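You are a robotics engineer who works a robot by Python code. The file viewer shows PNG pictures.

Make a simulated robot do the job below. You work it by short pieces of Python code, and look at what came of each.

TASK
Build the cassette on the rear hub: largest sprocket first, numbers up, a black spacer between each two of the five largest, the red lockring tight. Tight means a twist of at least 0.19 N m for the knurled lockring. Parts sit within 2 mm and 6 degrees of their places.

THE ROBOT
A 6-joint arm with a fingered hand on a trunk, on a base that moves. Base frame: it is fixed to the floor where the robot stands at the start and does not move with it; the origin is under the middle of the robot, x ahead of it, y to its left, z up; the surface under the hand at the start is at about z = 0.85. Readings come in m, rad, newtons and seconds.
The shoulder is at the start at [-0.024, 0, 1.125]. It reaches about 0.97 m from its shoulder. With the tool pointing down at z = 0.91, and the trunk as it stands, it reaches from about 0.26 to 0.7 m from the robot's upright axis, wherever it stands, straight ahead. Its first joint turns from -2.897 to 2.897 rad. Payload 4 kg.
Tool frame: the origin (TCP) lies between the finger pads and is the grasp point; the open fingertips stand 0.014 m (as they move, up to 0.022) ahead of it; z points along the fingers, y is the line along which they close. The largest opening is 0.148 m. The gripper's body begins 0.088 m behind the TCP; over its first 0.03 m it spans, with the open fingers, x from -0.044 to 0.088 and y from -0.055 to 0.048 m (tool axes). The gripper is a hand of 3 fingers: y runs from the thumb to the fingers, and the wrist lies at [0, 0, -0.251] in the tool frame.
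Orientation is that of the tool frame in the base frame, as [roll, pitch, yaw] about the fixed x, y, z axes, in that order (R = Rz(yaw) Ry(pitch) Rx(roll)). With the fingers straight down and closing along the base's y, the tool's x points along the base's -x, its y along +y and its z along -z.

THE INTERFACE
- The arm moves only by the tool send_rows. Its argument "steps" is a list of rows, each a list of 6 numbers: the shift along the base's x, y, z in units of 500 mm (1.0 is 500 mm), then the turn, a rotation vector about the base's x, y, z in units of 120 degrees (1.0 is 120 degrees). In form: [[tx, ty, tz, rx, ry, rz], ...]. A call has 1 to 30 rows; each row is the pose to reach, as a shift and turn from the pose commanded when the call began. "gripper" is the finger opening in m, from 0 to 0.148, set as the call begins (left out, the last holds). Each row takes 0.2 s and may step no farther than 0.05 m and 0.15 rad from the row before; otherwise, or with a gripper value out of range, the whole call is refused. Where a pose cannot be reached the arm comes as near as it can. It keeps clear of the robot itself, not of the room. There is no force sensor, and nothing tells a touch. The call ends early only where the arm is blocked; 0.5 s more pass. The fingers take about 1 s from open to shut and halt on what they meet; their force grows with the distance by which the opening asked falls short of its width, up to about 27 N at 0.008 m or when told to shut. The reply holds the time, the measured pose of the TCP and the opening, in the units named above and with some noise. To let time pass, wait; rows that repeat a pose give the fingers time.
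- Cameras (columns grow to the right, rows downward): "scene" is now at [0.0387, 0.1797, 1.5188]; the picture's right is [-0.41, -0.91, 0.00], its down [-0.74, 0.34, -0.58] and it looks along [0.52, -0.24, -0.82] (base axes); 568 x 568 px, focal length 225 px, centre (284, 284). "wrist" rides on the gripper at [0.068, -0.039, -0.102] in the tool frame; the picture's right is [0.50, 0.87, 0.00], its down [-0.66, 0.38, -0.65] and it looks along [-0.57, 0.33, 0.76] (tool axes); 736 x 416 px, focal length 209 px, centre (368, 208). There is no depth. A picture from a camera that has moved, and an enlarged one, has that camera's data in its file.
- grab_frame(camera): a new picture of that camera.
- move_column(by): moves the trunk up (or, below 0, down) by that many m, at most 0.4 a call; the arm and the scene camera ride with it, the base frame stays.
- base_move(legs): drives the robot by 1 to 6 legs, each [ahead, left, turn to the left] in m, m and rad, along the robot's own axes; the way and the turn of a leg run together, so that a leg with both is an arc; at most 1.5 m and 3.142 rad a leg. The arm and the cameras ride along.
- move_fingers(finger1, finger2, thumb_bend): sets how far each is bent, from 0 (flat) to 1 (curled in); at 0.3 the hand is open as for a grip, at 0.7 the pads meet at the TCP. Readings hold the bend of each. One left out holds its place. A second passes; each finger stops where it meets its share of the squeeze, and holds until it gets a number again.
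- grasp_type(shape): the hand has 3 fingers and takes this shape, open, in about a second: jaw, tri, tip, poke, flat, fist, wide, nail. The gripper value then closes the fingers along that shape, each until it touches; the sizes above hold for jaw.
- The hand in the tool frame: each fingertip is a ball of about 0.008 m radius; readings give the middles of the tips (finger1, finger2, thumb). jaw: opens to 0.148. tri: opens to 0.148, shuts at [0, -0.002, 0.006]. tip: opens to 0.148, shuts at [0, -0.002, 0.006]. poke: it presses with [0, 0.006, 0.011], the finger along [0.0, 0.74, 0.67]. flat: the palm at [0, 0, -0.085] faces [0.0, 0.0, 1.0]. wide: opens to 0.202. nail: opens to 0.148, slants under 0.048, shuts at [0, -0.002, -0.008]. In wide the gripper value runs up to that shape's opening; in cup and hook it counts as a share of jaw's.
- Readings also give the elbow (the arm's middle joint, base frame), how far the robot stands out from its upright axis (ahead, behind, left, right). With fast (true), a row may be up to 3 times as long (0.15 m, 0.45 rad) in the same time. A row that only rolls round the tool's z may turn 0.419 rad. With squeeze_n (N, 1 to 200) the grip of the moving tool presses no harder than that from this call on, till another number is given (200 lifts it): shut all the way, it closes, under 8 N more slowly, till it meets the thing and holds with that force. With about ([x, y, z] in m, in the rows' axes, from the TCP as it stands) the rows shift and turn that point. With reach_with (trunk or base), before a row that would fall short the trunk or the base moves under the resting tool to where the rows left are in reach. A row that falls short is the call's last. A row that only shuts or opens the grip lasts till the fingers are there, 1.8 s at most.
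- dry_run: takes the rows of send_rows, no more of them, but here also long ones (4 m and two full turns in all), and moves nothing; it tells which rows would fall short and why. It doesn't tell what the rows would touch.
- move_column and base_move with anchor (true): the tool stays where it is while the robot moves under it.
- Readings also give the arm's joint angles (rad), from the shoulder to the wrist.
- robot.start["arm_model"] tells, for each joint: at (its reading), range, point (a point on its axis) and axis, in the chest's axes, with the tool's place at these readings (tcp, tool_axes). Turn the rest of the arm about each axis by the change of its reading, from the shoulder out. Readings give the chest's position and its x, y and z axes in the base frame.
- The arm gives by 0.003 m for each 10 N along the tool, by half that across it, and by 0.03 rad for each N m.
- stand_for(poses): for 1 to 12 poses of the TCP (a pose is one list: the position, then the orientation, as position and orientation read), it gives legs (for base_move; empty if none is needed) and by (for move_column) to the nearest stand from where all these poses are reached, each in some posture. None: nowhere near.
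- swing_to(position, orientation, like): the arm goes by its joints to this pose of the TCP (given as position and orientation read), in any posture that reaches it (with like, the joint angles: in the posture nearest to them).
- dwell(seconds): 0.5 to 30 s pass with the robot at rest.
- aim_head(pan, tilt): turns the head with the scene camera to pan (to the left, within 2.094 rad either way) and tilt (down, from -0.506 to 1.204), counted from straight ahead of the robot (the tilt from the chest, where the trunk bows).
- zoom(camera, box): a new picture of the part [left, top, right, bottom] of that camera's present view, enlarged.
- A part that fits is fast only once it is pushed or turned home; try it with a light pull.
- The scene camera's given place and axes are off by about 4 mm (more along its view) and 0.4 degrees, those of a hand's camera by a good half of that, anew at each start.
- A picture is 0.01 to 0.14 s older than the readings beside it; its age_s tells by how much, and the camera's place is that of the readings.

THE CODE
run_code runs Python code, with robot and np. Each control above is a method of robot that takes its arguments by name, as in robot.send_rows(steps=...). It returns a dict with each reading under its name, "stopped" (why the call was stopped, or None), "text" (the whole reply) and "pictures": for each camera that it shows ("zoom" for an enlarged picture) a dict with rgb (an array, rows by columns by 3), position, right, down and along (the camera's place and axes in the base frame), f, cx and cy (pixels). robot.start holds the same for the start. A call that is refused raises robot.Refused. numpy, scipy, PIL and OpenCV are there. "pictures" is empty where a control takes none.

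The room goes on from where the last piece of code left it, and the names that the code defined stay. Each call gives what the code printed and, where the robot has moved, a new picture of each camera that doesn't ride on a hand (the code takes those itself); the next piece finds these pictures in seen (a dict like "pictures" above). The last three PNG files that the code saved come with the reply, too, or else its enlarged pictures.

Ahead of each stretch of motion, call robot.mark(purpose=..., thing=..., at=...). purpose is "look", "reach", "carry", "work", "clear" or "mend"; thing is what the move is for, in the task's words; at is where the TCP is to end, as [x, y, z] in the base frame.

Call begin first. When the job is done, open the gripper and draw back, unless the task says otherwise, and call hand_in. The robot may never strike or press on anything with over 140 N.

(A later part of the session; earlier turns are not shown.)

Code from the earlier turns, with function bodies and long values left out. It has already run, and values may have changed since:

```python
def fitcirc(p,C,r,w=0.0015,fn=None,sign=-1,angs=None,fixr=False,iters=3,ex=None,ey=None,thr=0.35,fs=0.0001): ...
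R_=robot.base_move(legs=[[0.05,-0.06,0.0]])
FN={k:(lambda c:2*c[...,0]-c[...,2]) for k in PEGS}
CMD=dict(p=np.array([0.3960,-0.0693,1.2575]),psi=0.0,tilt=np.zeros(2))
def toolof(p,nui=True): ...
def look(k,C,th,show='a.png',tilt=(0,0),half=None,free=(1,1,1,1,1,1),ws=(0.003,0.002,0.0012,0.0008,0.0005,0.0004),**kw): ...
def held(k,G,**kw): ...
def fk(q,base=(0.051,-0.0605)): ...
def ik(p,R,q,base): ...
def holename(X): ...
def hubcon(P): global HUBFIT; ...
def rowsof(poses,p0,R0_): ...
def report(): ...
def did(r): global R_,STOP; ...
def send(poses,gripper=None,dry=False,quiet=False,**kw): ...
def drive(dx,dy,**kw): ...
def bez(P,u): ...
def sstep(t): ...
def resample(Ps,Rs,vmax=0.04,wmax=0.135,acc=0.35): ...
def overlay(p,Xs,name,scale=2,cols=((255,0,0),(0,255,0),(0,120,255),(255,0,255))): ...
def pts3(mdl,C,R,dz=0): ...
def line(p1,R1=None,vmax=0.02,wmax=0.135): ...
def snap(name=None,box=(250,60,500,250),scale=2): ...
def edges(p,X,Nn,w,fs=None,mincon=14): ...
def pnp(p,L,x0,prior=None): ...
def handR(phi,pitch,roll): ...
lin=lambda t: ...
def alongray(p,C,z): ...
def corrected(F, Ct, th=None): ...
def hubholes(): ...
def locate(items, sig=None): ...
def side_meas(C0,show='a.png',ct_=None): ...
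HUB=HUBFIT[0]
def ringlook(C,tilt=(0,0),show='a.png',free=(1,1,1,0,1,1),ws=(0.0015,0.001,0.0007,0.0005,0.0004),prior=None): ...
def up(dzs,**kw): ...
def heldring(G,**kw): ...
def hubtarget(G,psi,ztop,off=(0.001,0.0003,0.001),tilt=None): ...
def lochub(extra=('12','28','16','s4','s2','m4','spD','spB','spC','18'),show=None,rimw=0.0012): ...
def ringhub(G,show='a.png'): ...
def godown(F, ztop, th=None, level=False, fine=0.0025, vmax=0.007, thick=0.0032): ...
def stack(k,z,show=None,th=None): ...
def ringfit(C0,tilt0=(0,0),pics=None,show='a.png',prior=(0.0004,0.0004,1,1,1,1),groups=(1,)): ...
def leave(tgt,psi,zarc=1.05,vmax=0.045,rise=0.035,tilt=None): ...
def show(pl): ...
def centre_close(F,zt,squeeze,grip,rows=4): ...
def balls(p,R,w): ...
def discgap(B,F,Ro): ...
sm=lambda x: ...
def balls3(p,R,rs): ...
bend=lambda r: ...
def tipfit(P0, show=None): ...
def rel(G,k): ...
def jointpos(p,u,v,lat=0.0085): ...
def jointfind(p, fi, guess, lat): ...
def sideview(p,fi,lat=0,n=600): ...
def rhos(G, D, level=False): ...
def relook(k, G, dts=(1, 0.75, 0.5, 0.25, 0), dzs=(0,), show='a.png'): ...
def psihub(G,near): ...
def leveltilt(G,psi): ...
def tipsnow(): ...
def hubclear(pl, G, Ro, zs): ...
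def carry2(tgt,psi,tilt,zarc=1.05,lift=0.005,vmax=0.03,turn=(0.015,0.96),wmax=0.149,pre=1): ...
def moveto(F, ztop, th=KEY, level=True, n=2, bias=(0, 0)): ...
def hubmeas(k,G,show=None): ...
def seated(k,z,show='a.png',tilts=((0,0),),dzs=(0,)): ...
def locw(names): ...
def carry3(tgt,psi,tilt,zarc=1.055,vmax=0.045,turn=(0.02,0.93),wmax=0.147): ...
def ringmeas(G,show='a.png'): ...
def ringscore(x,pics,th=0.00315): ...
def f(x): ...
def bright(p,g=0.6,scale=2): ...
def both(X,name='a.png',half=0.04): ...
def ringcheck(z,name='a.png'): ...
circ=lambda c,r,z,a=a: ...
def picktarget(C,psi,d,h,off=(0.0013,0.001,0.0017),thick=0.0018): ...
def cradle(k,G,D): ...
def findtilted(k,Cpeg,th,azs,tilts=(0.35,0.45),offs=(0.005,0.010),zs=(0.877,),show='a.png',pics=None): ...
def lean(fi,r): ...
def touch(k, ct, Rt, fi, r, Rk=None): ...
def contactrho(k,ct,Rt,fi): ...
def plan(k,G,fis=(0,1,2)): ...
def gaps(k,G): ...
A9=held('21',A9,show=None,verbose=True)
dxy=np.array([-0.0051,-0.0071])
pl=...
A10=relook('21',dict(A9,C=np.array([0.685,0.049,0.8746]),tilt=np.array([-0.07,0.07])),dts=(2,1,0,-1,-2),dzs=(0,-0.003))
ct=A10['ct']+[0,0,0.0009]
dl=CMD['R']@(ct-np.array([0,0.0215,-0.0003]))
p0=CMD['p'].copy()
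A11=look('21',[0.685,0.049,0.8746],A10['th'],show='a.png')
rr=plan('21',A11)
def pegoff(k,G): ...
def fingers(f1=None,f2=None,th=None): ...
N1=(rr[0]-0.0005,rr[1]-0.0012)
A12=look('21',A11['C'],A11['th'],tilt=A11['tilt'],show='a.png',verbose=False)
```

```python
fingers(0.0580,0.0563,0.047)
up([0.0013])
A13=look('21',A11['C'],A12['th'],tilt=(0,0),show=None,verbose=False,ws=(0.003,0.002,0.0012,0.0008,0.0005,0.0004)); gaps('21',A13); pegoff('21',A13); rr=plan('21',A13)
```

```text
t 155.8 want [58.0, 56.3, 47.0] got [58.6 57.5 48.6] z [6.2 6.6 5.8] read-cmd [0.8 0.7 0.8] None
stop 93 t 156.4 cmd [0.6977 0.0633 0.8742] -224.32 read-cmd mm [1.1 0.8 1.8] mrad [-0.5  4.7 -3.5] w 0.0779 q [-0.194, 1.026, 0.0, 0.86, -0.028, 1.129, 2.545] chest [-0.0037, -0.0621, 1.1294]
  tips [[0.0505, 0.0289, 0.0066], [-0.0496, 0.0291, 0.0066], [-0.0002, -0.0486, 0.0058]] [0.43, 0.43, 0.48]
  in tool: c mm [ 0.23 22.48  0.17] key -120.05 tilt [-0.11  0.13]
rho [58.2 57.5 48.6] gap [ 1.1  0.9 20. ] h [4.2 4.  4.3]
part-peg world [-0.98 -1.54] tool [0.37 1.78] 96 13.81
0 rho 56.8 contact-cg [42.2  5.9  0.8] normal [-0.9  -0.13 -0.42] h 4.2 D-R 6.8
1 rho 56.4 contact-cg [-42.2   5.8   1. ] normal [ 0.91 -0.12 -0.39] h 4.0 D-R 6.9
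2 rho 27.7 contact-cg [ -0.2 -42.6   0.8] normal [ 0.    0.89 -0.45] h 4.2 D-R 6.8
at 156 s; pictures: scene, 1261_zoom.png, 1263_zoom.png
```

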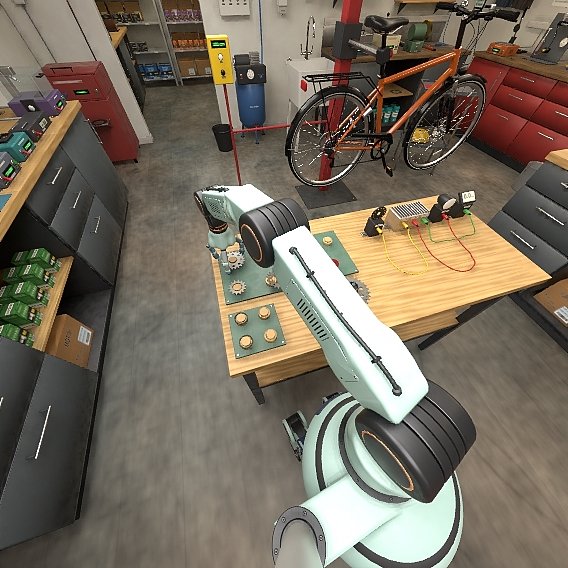

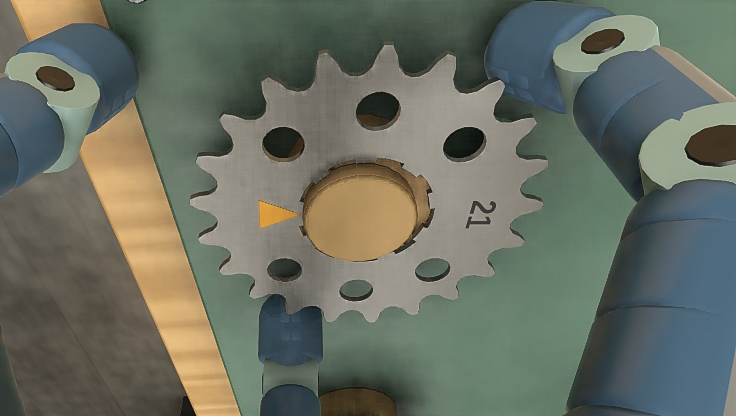

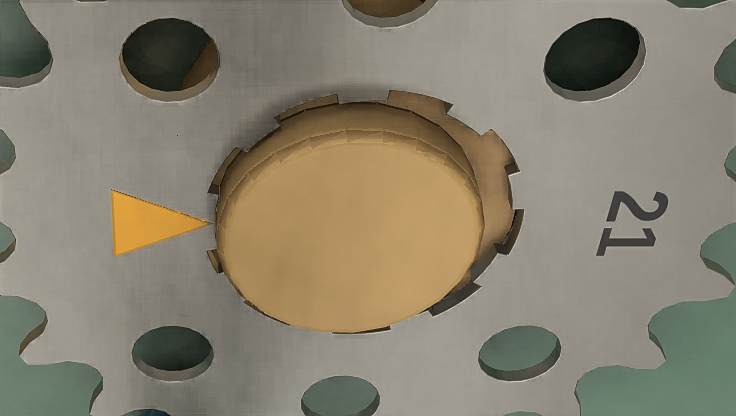

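```python
NT=rr[2]-0.0012
fingers(th=NT)
A14=look('21',A13['C'],A13['th'],tilt=(0,0),show='a.png',verbose=False,ws=(0.003,0.002,0.0012,0.0008,0.0005,0.0004)); gaps('21',A14); pegoff('21',A14); rr=plan('21',A14)
```

```text
t 157.7 want [None, None, np.float64(26.5)] got [58.2 57.5 30.3] z [6.6 6.6 6.1] read-cmd [1.1 0.9 1.8] None
  in tool: c mm [ 0.23 22.48  0.12] key -120.05 tilt [-0.09  0.15]
rho [58.2 57.5 30.3] gap [1.1 0.9 2.3] h [4.2 4.1 4.3]
part-peg world [-0.98 -1.52] tool [0.36 1.77] 102 13.8
0 rho 56.8 contact-cg [42.2  6.   0.8] normal [-0.91 -0.13 -0.39] h 4.2 D-R 6.8
1 rho 56.4 contact-cg [-42.2   5.8   1. ] normal [ 0.91 -0.12 -0.4 ] h 4.1 D-R 6.9
2 rho 27.7 contact-cg [ -0.2 -42.6   0.8] normal [ 0.    0.9  -0.43] h 4.3 D-R 6.8
at 158 s; pictures: scene, a.png
```

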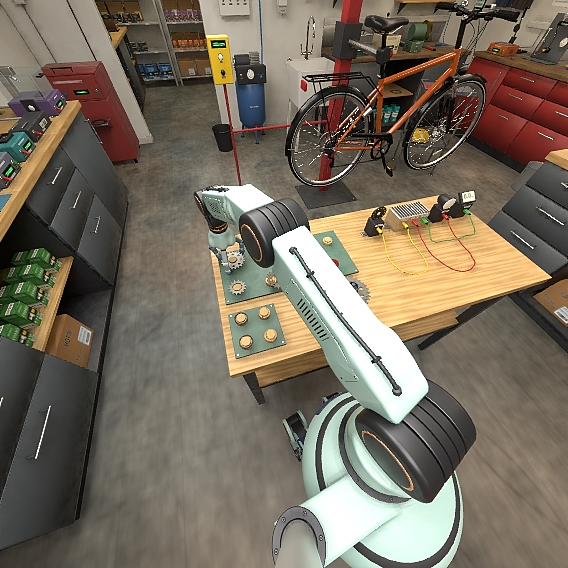

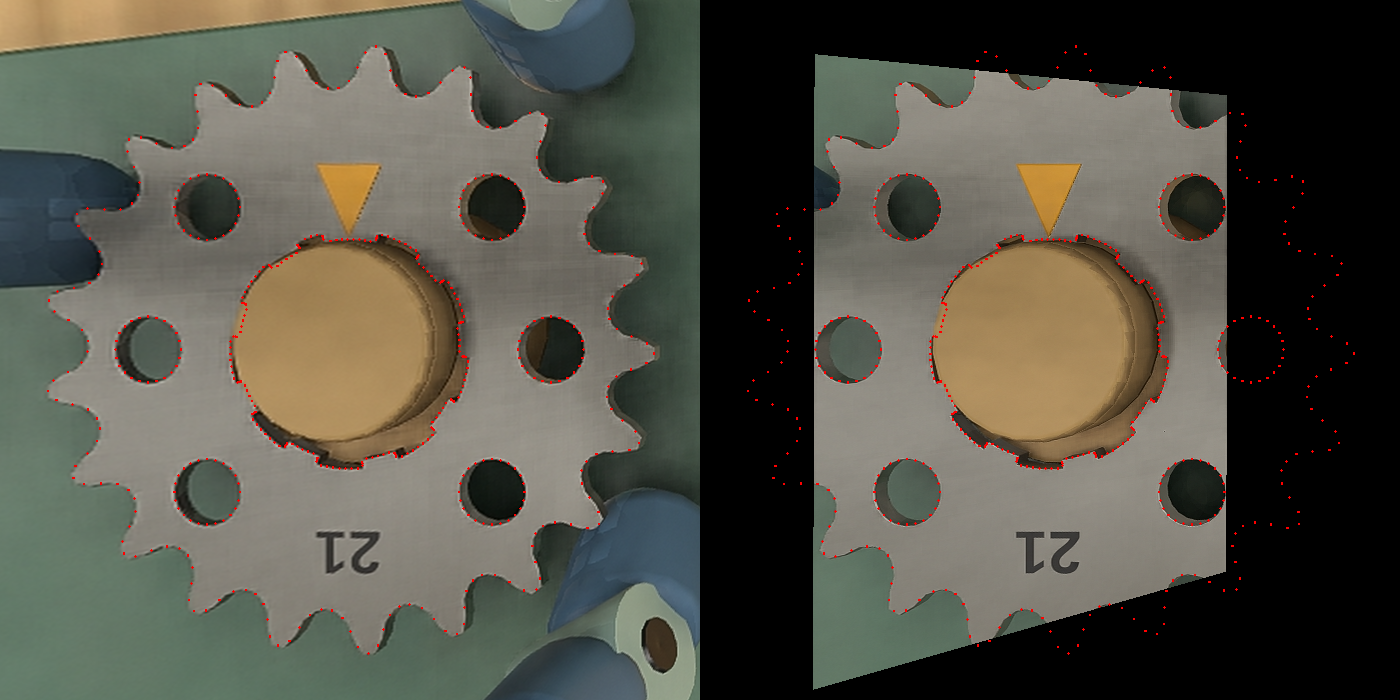

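```python
r=robot.dwell(seconds=0.5); did(r)
A14=look('21',A13['C'],A13['th'],tilt=(0,0),show='a.png',verbose=False,ws=(0.003,0.002,0.0012,0.0008,0.0005,0.0004)); gaps('21',A14); pegoff('21',A14); rr=plan('21',A14)
```

```text
in tool: c mm [ 0.11 22.93  0.1 ] key -119.96 tilt [-0.13  0.17]
rho [58.2 57.5 27.5] gap [1.2 0.7 0.2] h [4.3 4.1 4.4]
part-peg world [-1.33 -1.54] tool [0.13 2.03] 100 13.83
0 rho 56.7 contact-cg [42.2  5.6  0.8] normal [-0.91 -0.12 -0.4 ] h 4.3 D-R 6.8
1 rho 56.6 contact-cg [-42.3   5.5   1. ] normal [ 0.91 -0.12 -0.4 ] h 4.1 D-R 6.9
2 rho 27.2 contact-cg [ -0.1 -42.6   0.8] normal [ 0.    0.9  -0.43] h 4.4 D-R 6.7
at 158 s; pictures: scene, a.png
```

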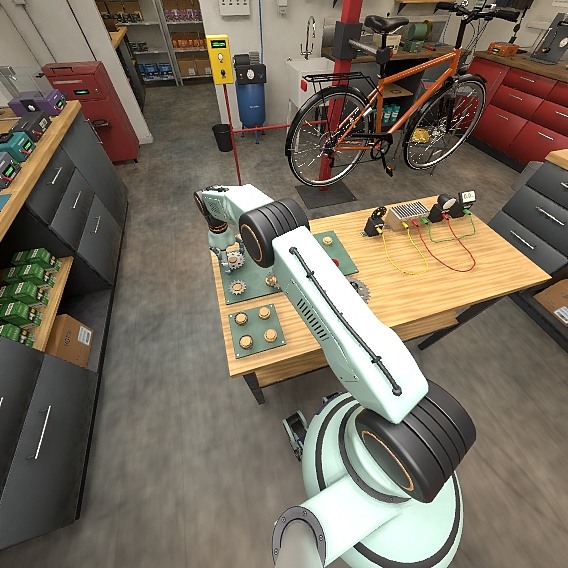

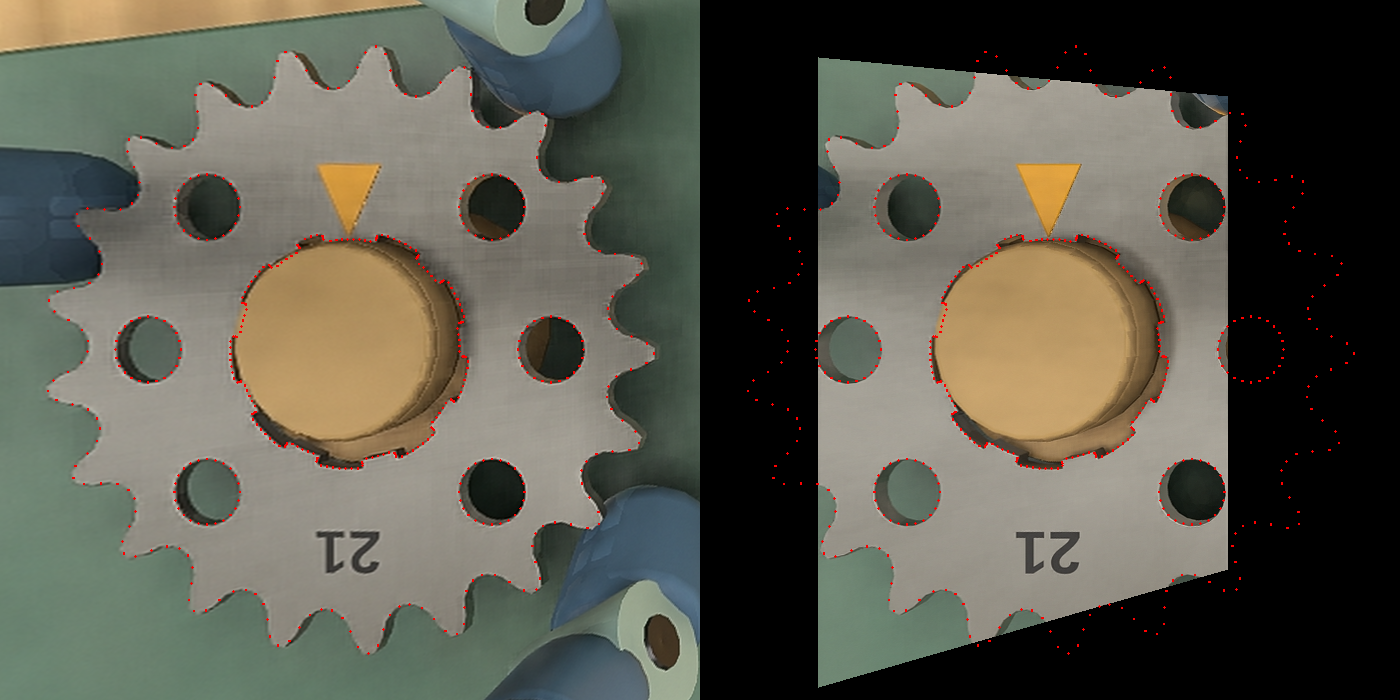

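```python
fingers(0.0554,0.0550,0.0267)
A15=look('21',A14['C'],A14['th'],tilt=(0,0),show='a.png',verbose=True,ws=(0.003,0.002,0.0012,0.0008,0.0005,0.0004)); gaps('21',A15)
def pegoff(k,G):
    # peg top seen through the bore; the peg's height comes from the hand's own height in this view
    pc=G['pc']; F=fitcirc(pc,np.r_[G['C'][:2],0.8786],0.0138,0.0025,fn=FN['21'],sign=-1,iters=4); o=(G['C']-F['C']); print('part-peg world',np.round(o*1000,2),'tool',np.round((CMD['R'].T@o)[:2]*1000,2),F['n'],round(F['r']*1000,2)); return o
locw(['28','18','14','m1','m2','21']); A15=held('21',A15,show=None,verbose=False); o=pegoff('21',A15)
```

```text
t 159.4 want [55.4, 55.0, 26.7] got [57.7 55.7 28.9] z [5.3 6.1 5.5] read-cmd [1.1 0.9 1.6] None
21 C [683.91  48.59 874.46] th 74.97 tilt deg [0.03 0.08] sd [0.01 0.   0.02 0.18 0.25 0.26]
    [(0, 136, 161, 0.015, 0.049), (1, 185, 189, 0.015, 0.042), (2, 140, 144, -0.045, 0.062)]
    [(0, 138, 161, 0.002, 0.024), (1, 71, 189, -0.015, 0.033), (2, 102, 144, -0.077, 0.077)]
  in tool: c mm [-0.08 21.91  0.01] key -119.48 tilt [-0.1   0.12]
rho [57.7 55.7 28.9] gap [ 1.1 -0.7  0.6] h [4.4 4.2 4.4]
28 13.83 14 13.68 m1 2.85 21 13.76 nui [ 0.24 -0.02 -0.64  1.97  0.68 -0.35] res [-0.   0.1  0.2 -0.3 -0.3 -0.3  0.3  0.5]
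  in tool: c mm [-0.07 21.91  0.01] key -119.48 tilt [-0.09  0.11]
part-peg world [-0.63 -0.85 -3.85] tool [0.14 1.05] 103 13.83
at 159 s; pictures: scene, a.png
```

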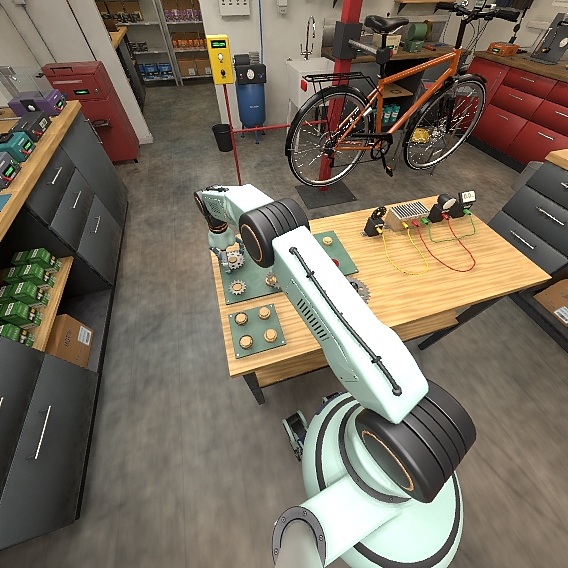

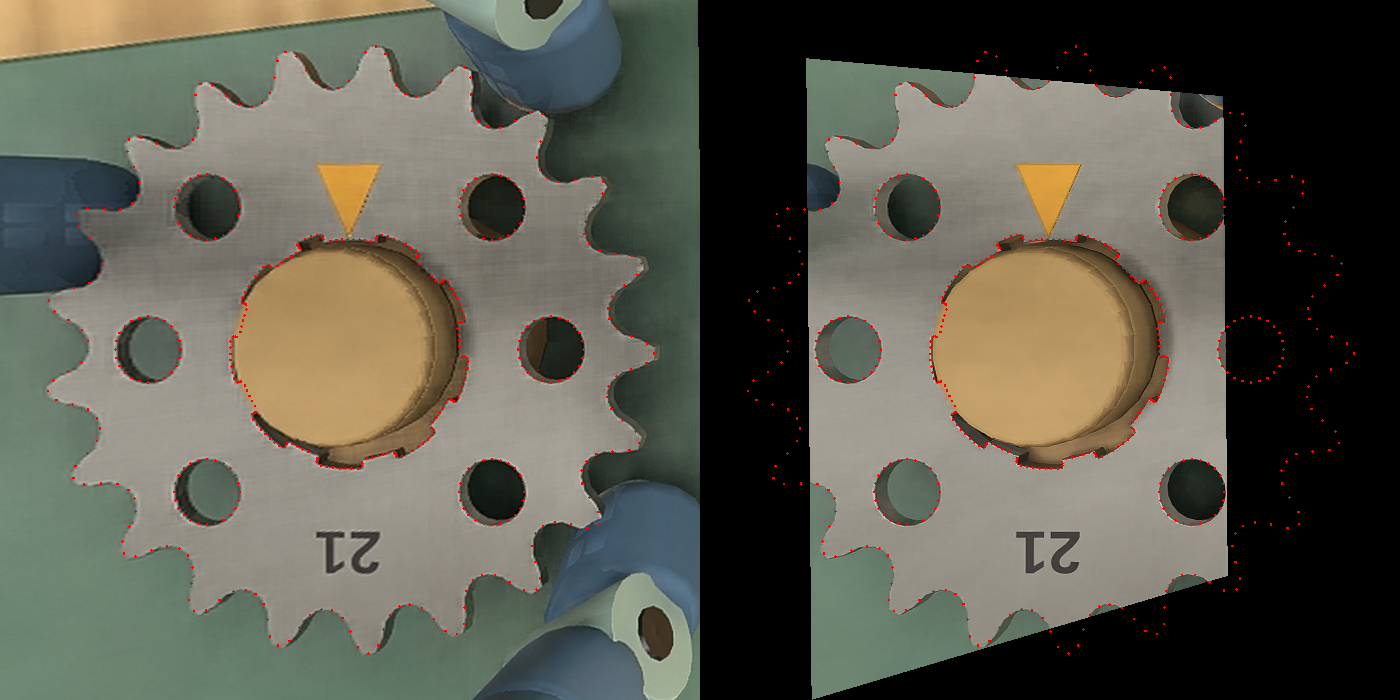

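```python
up([0],squeeze_n=200)
A16=relook('21',dict(A15,tilt=np.array([0.05,0.05])),dts=(0,1,-1),dzs=(0,-0.003)); gaps('21',A16)
locw(['28','18','14','m1','m2']); A16=held('21',A16,show='a.png',verbose=False); o=pegoff('21',A16)
```

```text
stop 97 t 160.1 cmd [0.6977 0.0633 0.8742] -224.32 read-cmd mm [1.1 0.9 1.6] mrad [-0.5  4.7 -3.5] w 0.0569 q [-0.194, 1.026, 0.0, 0.86, -0.028, 1.129, 2.545] chest [-0.0037, -0.0621, 1.1294]
  tips [[0.0488, 0.0229, 0.0057], [-0.0486, 0.0283, 0.0051], [-0.0001, -0.0289, 0.0055]] [0.45, 0.44, 0.59]
score 467 494
21 C [684.37  49.46 874.91] th 77.58 tilt deg [ 1.3 -0.4] sd [0.01 0.   0.02 0.18 0.26 0.27]
    [(0, 139, 161, 0.006, 0.049), (1, 184, 189, 0.01, 0.048), (2, 139, 144, -0.054, 0.068)]
    [(0, 137, 161, 0.003, 0.022), (1, 64, 189, -0.008, 0.03), (2, 96, 144, -0.081, 0.081)]
  in tool: c mm [-0.29 20.9  -0.44] key -122.1 tilt [0.45 1.36]
rho [53.9 56.2 28.9] gap [-1.7 -0.1  0.2] h [4.2 4.9 5.9]
28 13.84 14 13.68 m1 2.84 nui [ 0.11 -0.24 -0.56  1.45  1.59 -0.1 ] res [ 0.1  0.2  0.3 -0.1 -0.2 -0.1]
  in tool: c mm [-0.28 20.9  -0.45] key -122.1 tilt [0.44 1.36]
part-peg world [-0.2   0.01 -3.53] tool [-0.15  0.13] 93 13.81
at 160 s; pictures: scene, a.png
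```

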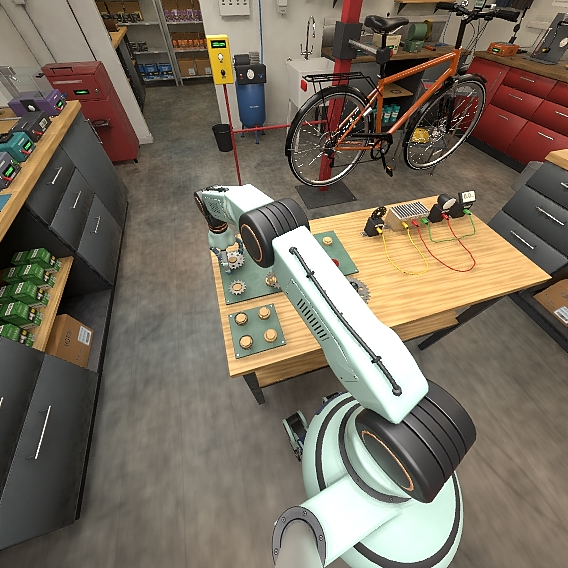

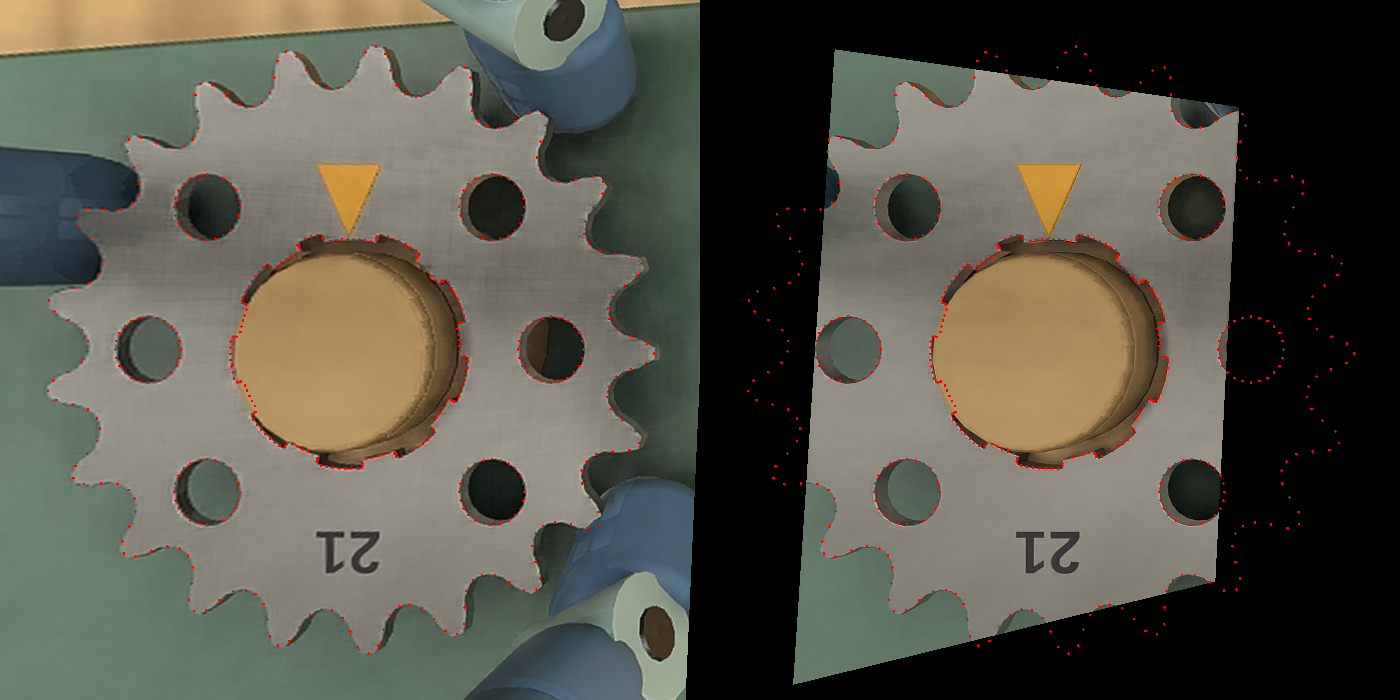

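```python
robot.mark(purpose='carry',thing='21-tooth sprocket',at=[float(HUB[0]),float(HUB[1]),1.0])
up([0.0012,0.003])
A17=held('21',A16,show=None,verbose=False,ws=(0.003,0.002,0.0012,0.0008,0.0005,0.0004)); gaps('21',A17)
r=robot.dwell(seconds=1.0); did(r); print(r['fingertips'])
A17=held('21',A17,show='a.png',verbose=False); gaps('21',A17)
locw(['28','18','14','m1','m2']); A17=held('21',A17,show=None,verbose=False); o=pegoff('21',A17)
```

```text
stop 98 t 161.0 cmd [0.6977 0.0633 0.8772] -224.32 read-cmd mm [1.6 1.7 1.1] mrad [-0.5  4.7 -3.5] w 0.0639 q [-0.194, 1.023, 0.0, 0.859, -0.028, 1.133, 2.545] chest [-0.0038, -0.062, 1.1294]
  tips [[0.0522, 0.0309, 0.0055], [-0.047, 0.0276, 0.0054], [0.0001, -0.0279, 0.0063]] [0.42, 0.45, 0.59]
  in tool: c mm [ 1.61 21.97  0.22] key -119.74 tilt [ 0.75 -0.26]
rho [60.7 54.5 27.9] gap [ 1.8 -0.1 -0.4] h [3.5 4.7 3.9]
[[0.0478, 0.0339, 0.0052], [-0.0491, 0.0263, 0.0082], [0.0001, -0.0279, 0.0063]]
  in tool: c mm [-0.73 22.71 -0.39] key -117.32 tilt [-0.57 -1.56]
rho [58.6 55.7 27.9] gap [ 2.7 -1.4  0.1] h [5.4 4.4 3.3]
28 13.86 14 13.75 m1 2.84 nui [-0.68 -0.42 -0.64  2.59 -0.14 -0.57] res [ 0.1  0.2  0.2 -0.3 -0.4 -0.1]
  in tool: c mm [-0.76 22.71 -0.36] key -117.32 tilt [-0.53 -1.56]
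part-peg world [-1.76 -0.61 -0.9 ] tool [-0.83  1.66] 90 13.76
at 162 s; pictures: scene, a.png
```

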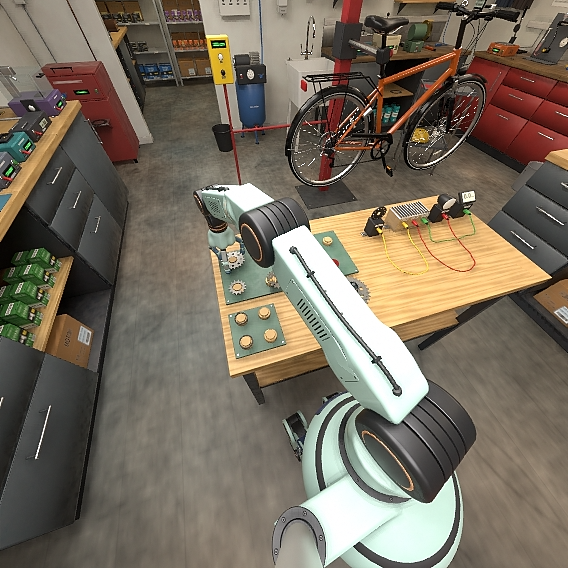

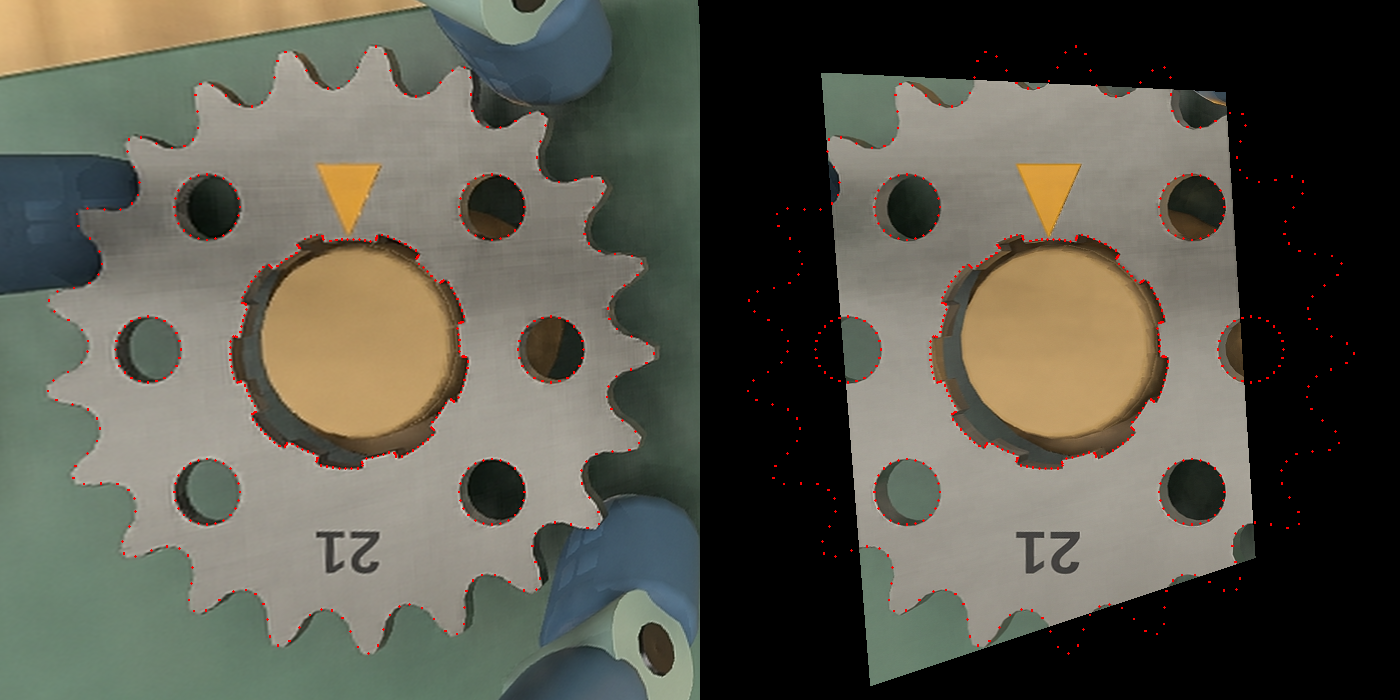

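```python
robot.mark(purpose='mend',thing='21-tooth sprocket',at=[float(x) for x in CMD['p']-[0,0,0.0033]])
up([-0.002,-0.0031],squeeze_n=7)
fingers(0.0595,0.0590,0.0325)
A18=relook('21',dict(A17,C=np.array([0.685,0.049,0.8746]),tilt=np.array([0.05,0.05])),dts=(0,1,-1),dzs=(0,-0.003)); gaps('21',A18)
locw(['28','18','14','m1','m2']); A18=held('21',A18,show='a.png',verbose=False); o=pegoff('21',A18); rr=plan('21',A18); print(R_['fingertips'])
```

```text
stop 100 t 162.9 cmd [0.6977 0.0633 0.8741] -224.32 read-cmd mm [ 1.4 -0.2  1.3] mrad [-1.2  3.9 -3.5] w 0.0619 q [-0.194, 1.028, 0.0, 0.859, -0.028, 1.129, 2.545] chest [-0.0037, -0.0621, 1.1294]
  tips [[0.0475, 0.0322, 0.0063], [-0.0503, 0.0241, 0.0067], [-0.0001, -0.0293, 0.0066]] [0.43, 0.44, 0.58]
t 164.0 want [59.5, 59.0, 32.5] got [59.9 60.4 33.7] z [5.8 6.1 5.3] read-cmd [ 1.4 -0.2  1.5] None
score 473 494
21 C [684.64  48.59 874.39] th 74.48 tilt deg [-0.04  0.08] sd [0.01 0.   0.02 0.18 0.25 0.27]
    [(0, 144, 161, 0.009, 0.047), (1, 189, 189, 0.009, 0.035), (2, 142, 144, -0.053, 0.068)]
    [(0, 141, 161, -0.003, 0.022), (1, 68, 189, -0.007, 0.032), (2, 95, 144, -0.083, 0.085)]
  in tool: c mm [-0.57 21.62  0.09] key -118.94 tilt [-0.08  0.15]
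rho [59.9 60.4 33.7] gap [3.4 2.8 4.7] h [4.3 4.1 4.4]
28 13.83 14 13.68 m1 2.85 nui [-0.19  0.41  0.08  0.54  0.48 -0.23] res [-0.   0.4  0.4 -0.3 -0.3  0. ]
  in tool: c mm [-0.56 21.62  0.09] key -118.93 tilt [-0.08  0.15]
part-peg world [-0.84 -0.24 -4.04] tool [-0.44  0.76] 95 13.79
0 rho 55.8 contact-cg [42.1  6.3  0.9] normal [-0.9  -0.13 -0.42] h 4.3 D-R 6.8
1 rho 57.1 contact-cg [-42.1   6.8   1. ] normal [ 0.9  -0.14 -0.41] h 4.1 D-R 6.9
2 rho 28.5 contact-cg [  0.5 -42.6   0.8] normal [-0.01  0.9  -0.43] h 4.3 D-R 6.7
[[0.0519, 0.0299, 0.0058], [-0.0521, 0.0305, 0.0061], [0.0005, -0.0337, 0.0053]]
at 164 s; pictures: scene, a.png
```

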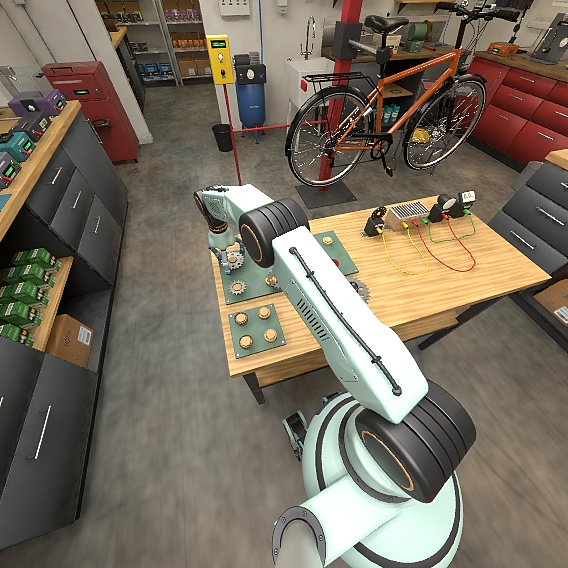

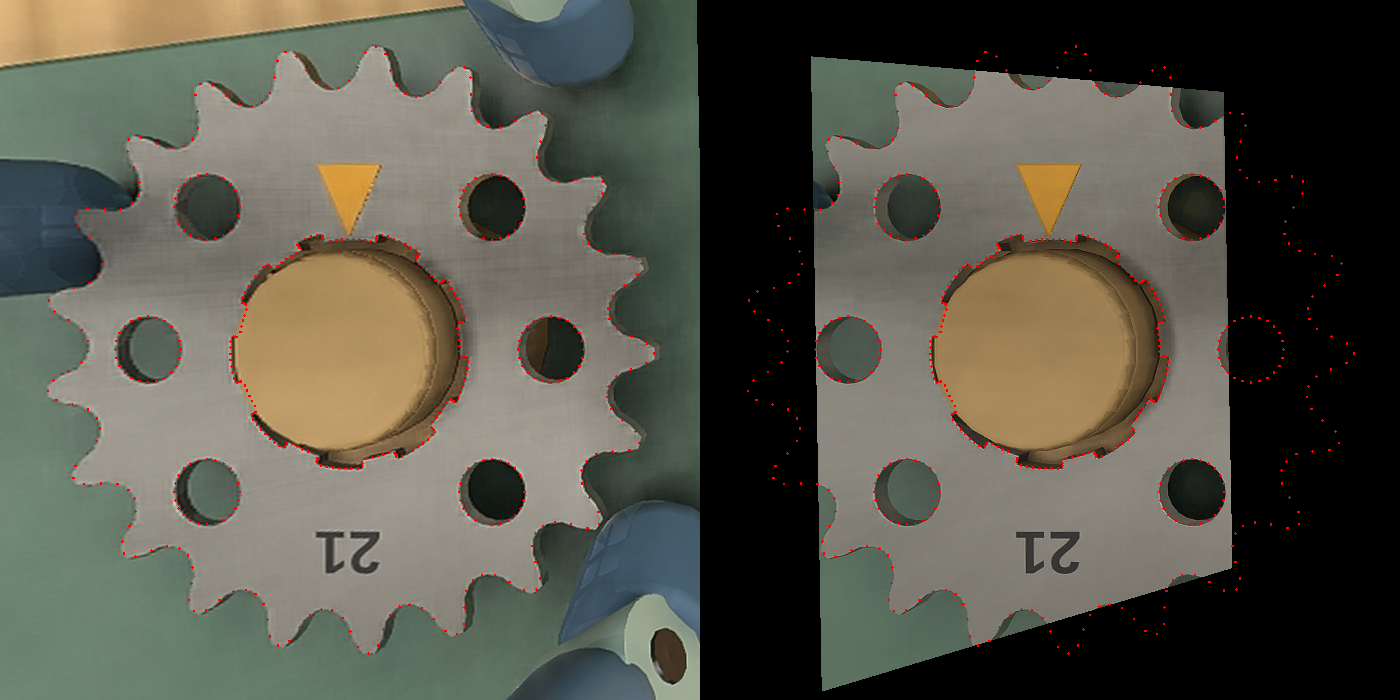

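```python
robot.mark(purpose='reach',thing='21-tooth sprocket',at=[float(x) for x in CMD['p']-[0,0,0.0007]])
up([-0.0007])
A19=look('21',A18['C'],A18['th'],show=None,verbose=False); rr=plan('21',A19)
fingers(th=rr[2]-0.0002)
A19=look('21',A18['C'],A18['th'],show=None,verbose=False); gaps('21',A19); rr=plan('21',A19)
```

```text
stop 102 t 164.6 cmd [0.6977 0.0633 0.8734] -224.32 read-cmd mm [ 2.  -0.3  1.3] mrad [-0.5  4.7 -3.5] w 0.0675 q [-0.194, 1.03, 0.0, 0.859, -0.028, 1.129, 2.545] chest [-0.0037, -0.0621, 1.1294]
  tips [[0.0519, 0.0299, 0.0058], [-0.0521, 0.0305, 0.0061], [0.0005, -0.0337, 0.0053]] [0.42, 0.42, 0.56]
  in tool: c mm [-0.57 21.6  -1.08] key -118.94 tilt [-0.08  0.14]
0 rho 55.2 contact-cg [42.1  6.3  0.9] normal [-0.89 -0.13 -0.43] h 5.4 D-R 6.2
1 rho 56.5 contact-cg [-42.1   6.8   1. ] normal [ 0.9  -0.14 -0.41] h 5.3 D-R 6.3
2 rho 28.0 contact-cg [  0.5 -42.6   0.8] normal [-0.01  0.9  -0.43] h 5.5 D-R 6.2
t 165.5 want [None, None, np.float64(27.8)] got [59.9 60.4 28.3] z [5.8 6.1 5.6] read-cmd [ 2.  -0.2  1.5] None
  in tool: c mm [-0.56 21.66 -0.92] key -118.94 tilt [-0.09  0.14]
rho [59.9 60.4 28.3] gap [3.8 3.1 0.2] h [5.3 5.1 5.3]
0 rho 55.3 contact-cg [42.1  6.2  0.9] normal [-0.9  -0.13 -0.41] h 5.3 D-R 6.3
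1 rho 56.6 contact-cg [-42.1   6.7   1. ] normal [ 0.9  -0.14 -0.42] h 5.1 D-R 6.4
2 rho 28.0 contact-cg [  0.5 -42.6   0.8] normal [-0.01  0.9  -0.44] h 5.3 D-R 6.2
at 166 s; pictures: scene, 1383_zoom.png, 1386_zoom.png, 1388_zoom.png
```

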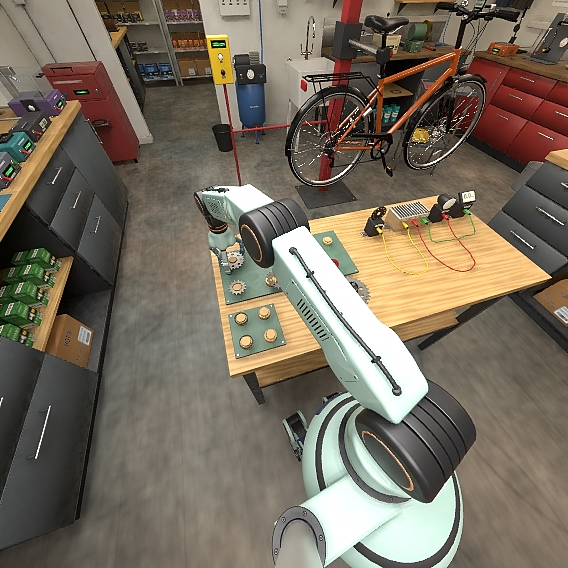

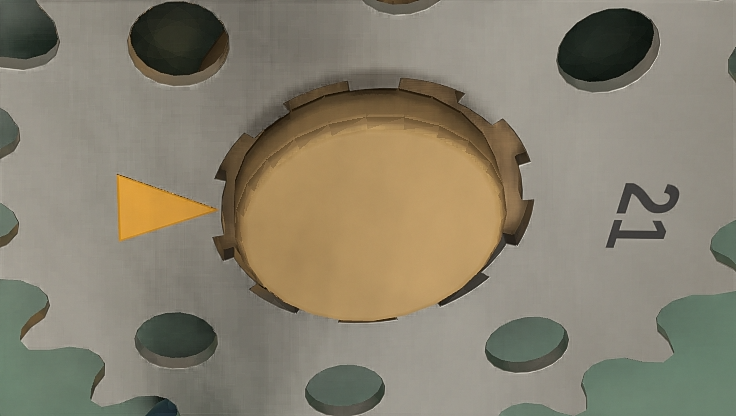

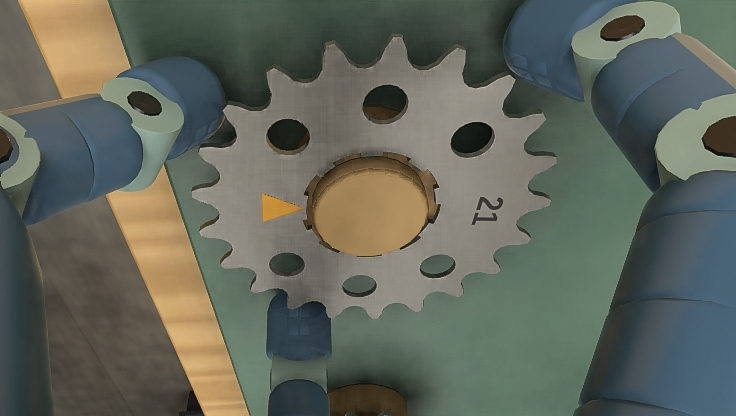

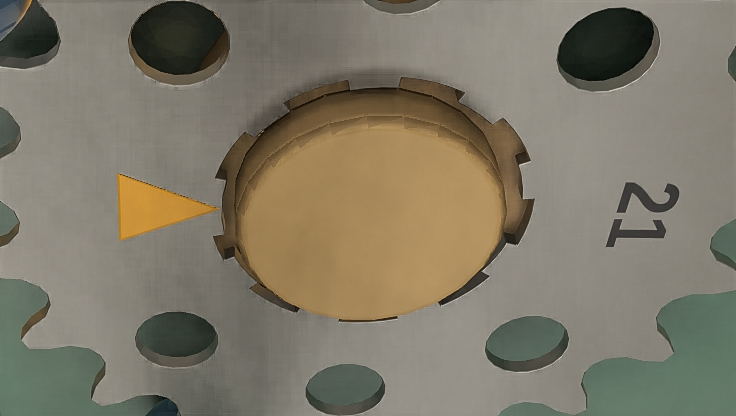

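```python
fingers(rr[0]-0.0004,rr[1]-0.0006)
A20=look('21',A19['C'],A19['th'],show=None,verbose=False,ws=(0.003,0.002,0.0012,0.0008,0.0005,0.0004)); gaps('21',A20); print(R_['fingertips'])
robot.mark(purpose='carry',thing='21-tooth sprocket',at=[float(HUB[0]),float(HUB[1]),1.0])
up([0.0012,0.003])
A21=held('21',A20,show=None,verbose=False,ws=(0.003,0.002,0.0012,0.0008,0.0005,0.0004)); gaps('21',A21)
r=robot.dwell(seconds=0.8); did(r); print(r['fingertips'])
locw(['28','18','14','m1','m2']); A21=held('21',A21,show='a.png',verbose=False); gaps('21',A21); o=pegoff('21',A21)
```

```text
t 166.4 want [np.float64(54.9), np.float64(56.0), None] got [57.1 57.3 28.3] z [6.3 6.5 5.6] read-cmd [ 2.  -0.2  1.4] None
  in tool: c mm [-0.46 21.72 -1.02] key -118.9 tilt [-0.08  0.14]
rho [57.1 57.3 28.3] gap [1.4 0.7 0.3] h [5.4 5.2 5.4]
[[0.0493, 0.0288, 0.0063], [-0.0494, 0.0291, 0.0065], [-0.0007, -0.0283, 0.0056]]
stop 105 t 167.3 cmd [0.6977 0.0633 0.8764] -224.32 read-cmd mm [ 1.6 -0.1  1.6] mrad [-0.5  4.7 -3.5] w 0.0599 q [-0.194, 1.025, 0.0, 0.859, -0.028, 1.133, 2.545] chest [-0.0037, -0.0621, 1.1294]
  tips [[0.0491, 0.0278, 0.0066], [-0.0477, 0.0268, 0.0061], [-0.0007, -0.0283, 0.0056]] [0.44, 0.44, 0.59]
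  in tool: c mm [-0.16 20.91 -0.66] key -118.71 tilt [0.7  0.02]
rho [56.4 54.7 28.3] gap [ 0.3 -1.  -0.6] h [4.4 5.5 5. ]
[[0.0483, 0.029, 0.0063], [-0.0479, 0.029, 0.0058], [-0.0001, -0.0271, 0.0056]]
28 14.05 14 13.84 m1 2.86 nui [ 0.06  0.3   1.41  1.58 -0.83  0.33] res [-0.2  0.3  0.3 -0.5 -0.   0.1]
  in tool: c mm [-0.18 22.46 -0.79] key -118.71 tilt [-0.42  0.36]
rho [56.3 56.  27.1] gap [ 0.4 -0.4 -0.1] h [5.4 4.7 5.4]
part-peg world [-0.89 -1.06 -0.89] tool [0.1  1.39] 87 13.79
at 168 s; pictures: scene, a.png
```

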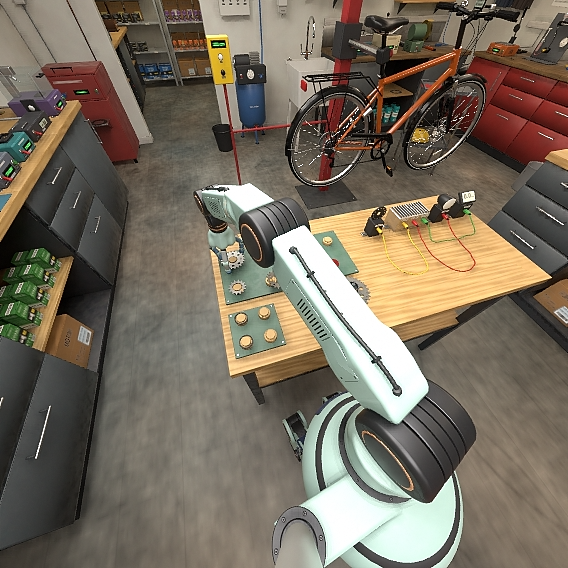

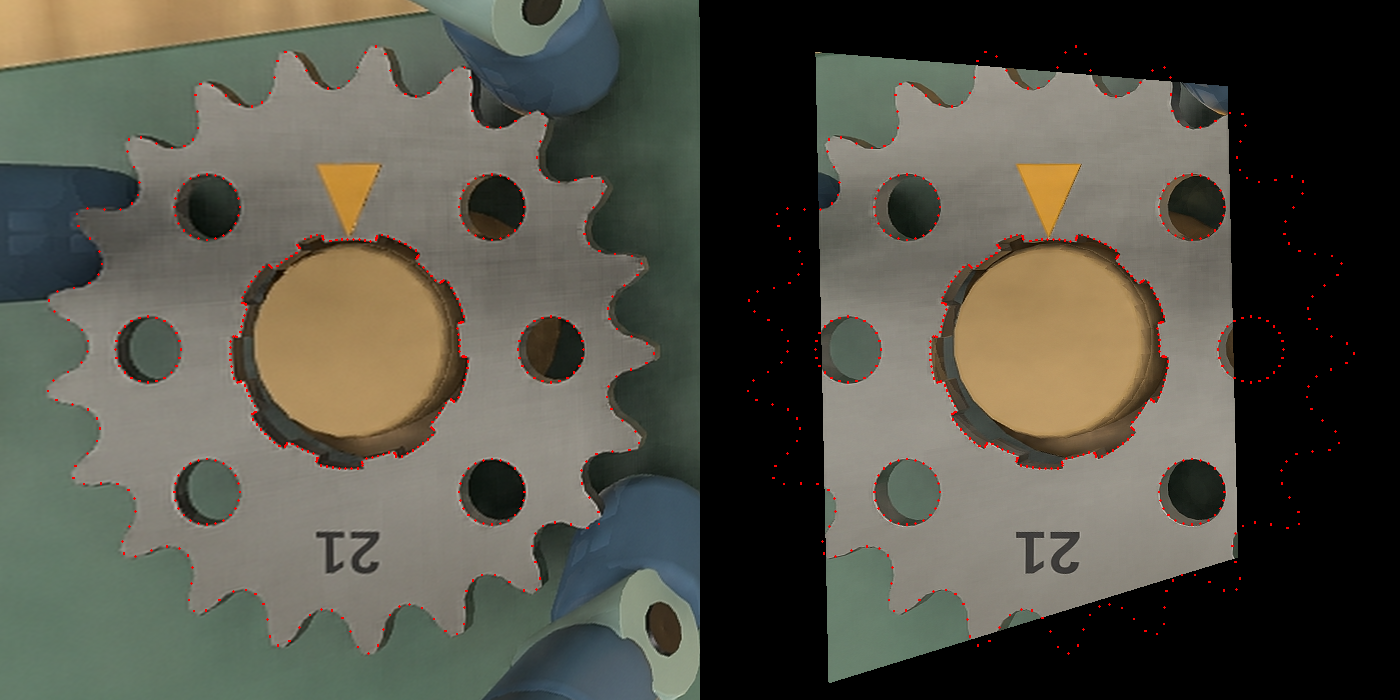

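```python
Gq=A21
for i in range(4):
    r=robot.dwell(seconds=0.5); did(r); print(r['t'],np.round(tipsnow()*1000,1).tolist())
    Gq=held('21',Gq,show=None,verbose=False); gaps('21',Gq)
A22=Gq
```

```text
168.6 [[48.3, 29.0, 6.3], [-47.9, 29.0, 5.8], [-0.1, -27.1, 5.6]]
  in tool: c mm [-0.19 22.47 -0.79] key -118.7 tilt [-0.41  0.34]
rho [56.3 56.  27.1] gap [ 0.4 -0.5 -0.1] h [5.4 4.7 5.4]
169.1 [[48.3, 29.0, 6.3], [-47.9, 29.0, 5.8], [-0.1, -27.1, 5.6]]
  in tool: c mm [-0.19 22.47 -0.79] key -118.7 tilt [-0.41  0.34]
rho [56.3 56.  27.1] gap [ 0.4 -0.5 -0.1] h [5.4 4.7 5.4]
169.6 [[48.3, 29.0, 6.3], [-47.9, 29.0, 5.8], [-0.1, -27.1, 5.6]]
  in tool: c mm [-0.19 22.47 -0.79] key -118.7 tilt [-0.41  0.34]
rho [56.3 56.  27.1] gap [ 0.4 -0.5 -0.1] h [5.4 4.7 5.4]
170.1 [[48.3, 29.0, 6.3], [-47.9, 29.0, 5.8], [-0.1, -27.1, 5.6]]
  in tool: c mm [-0.19 22.47 -0.79] key -118.7 tilt [-0.41  0.35]
rho [56.3 56.  27.1] gap [ 0.4 -0.5 -0.1] h [5.4 4.7 5.4]
at 170 s; pictures: scene, 1436_zoom.png, 1440_zoom.png, 1442_zoom.png
```

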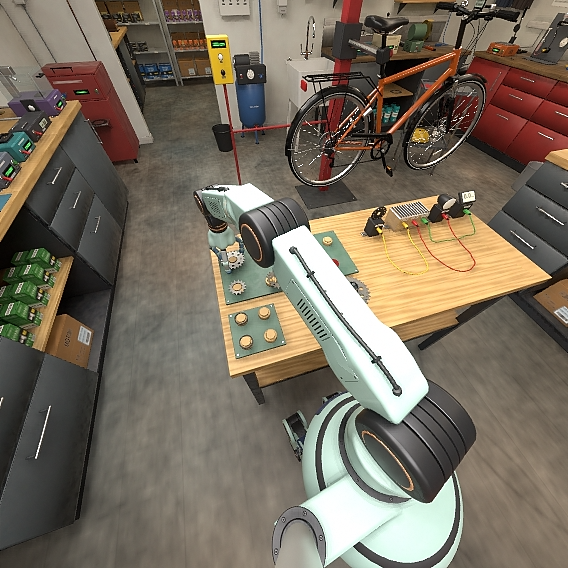

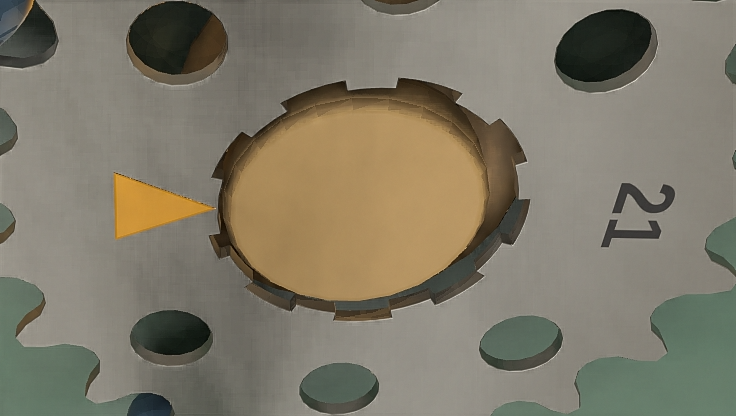

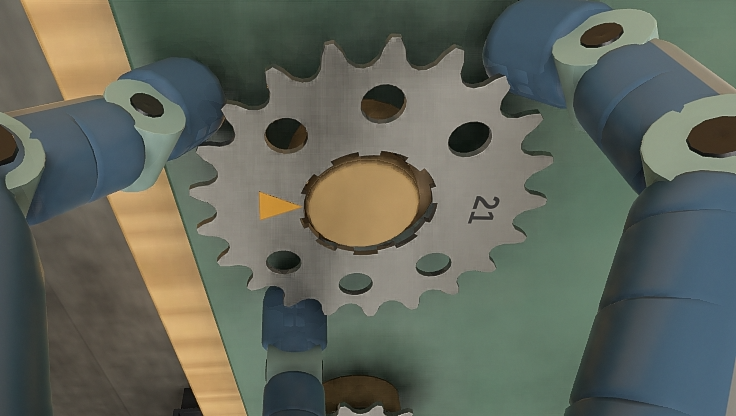

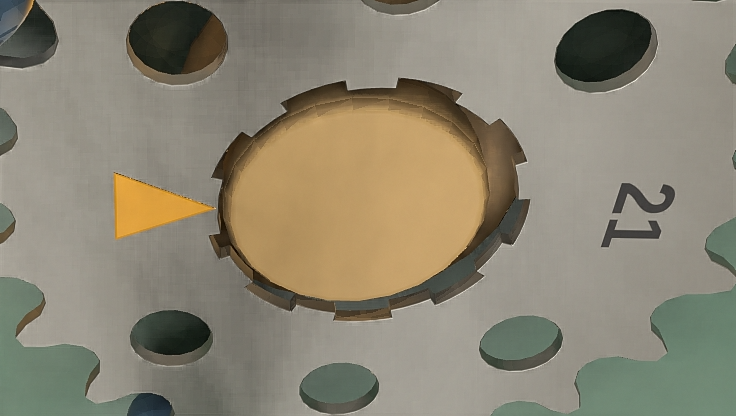

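```python
import inspect
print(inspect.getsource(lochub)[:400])
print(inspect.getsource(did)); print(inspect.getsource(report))
G=held('21',A22); pegoff('21',G); gaps('21',G)
```

```text
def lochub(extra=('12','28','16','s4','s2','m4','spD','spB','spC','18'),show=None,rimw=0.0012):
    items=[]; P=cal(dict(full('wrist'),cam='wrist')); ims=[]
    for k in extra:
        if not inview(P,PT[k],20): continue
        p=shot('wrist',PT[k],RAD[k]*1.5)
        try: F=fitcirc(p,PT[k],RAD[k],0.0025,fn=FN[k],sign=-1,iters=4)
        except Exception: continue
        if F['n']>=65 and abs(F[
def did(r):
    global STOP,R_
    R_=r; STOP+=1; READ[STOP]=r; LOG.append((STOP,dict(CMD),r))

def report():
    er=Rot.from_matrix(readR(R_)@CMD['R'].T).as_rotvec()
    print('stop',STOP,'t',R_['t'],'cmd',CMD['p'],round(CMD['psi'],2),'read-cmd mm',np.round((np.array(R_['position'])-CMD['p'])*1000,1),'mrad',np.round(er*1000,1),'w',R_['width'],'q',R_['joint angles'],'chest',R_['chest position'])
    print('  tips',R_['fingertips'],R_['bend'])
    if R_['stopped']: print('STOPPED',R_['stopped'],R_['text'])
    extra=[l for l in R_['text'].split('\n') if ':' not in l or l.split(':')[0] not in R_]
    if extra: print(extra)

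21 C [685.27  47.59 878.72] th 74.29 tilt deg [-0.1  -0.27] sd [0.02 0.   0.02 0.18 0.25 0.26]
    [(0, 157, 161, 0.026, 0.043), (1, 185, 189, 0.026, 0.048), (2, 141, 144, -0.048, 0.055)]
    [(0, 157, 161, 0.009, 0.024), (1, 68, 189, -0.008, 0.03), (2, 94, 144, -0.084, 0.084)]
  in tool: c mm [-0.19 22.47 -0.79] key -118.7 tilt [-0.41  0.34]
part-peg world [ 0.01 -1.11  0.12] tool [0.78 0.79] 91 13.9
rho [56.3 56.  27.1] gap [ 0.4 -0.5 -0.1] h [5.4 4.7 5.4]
at 170 s; pictures: a.png
```

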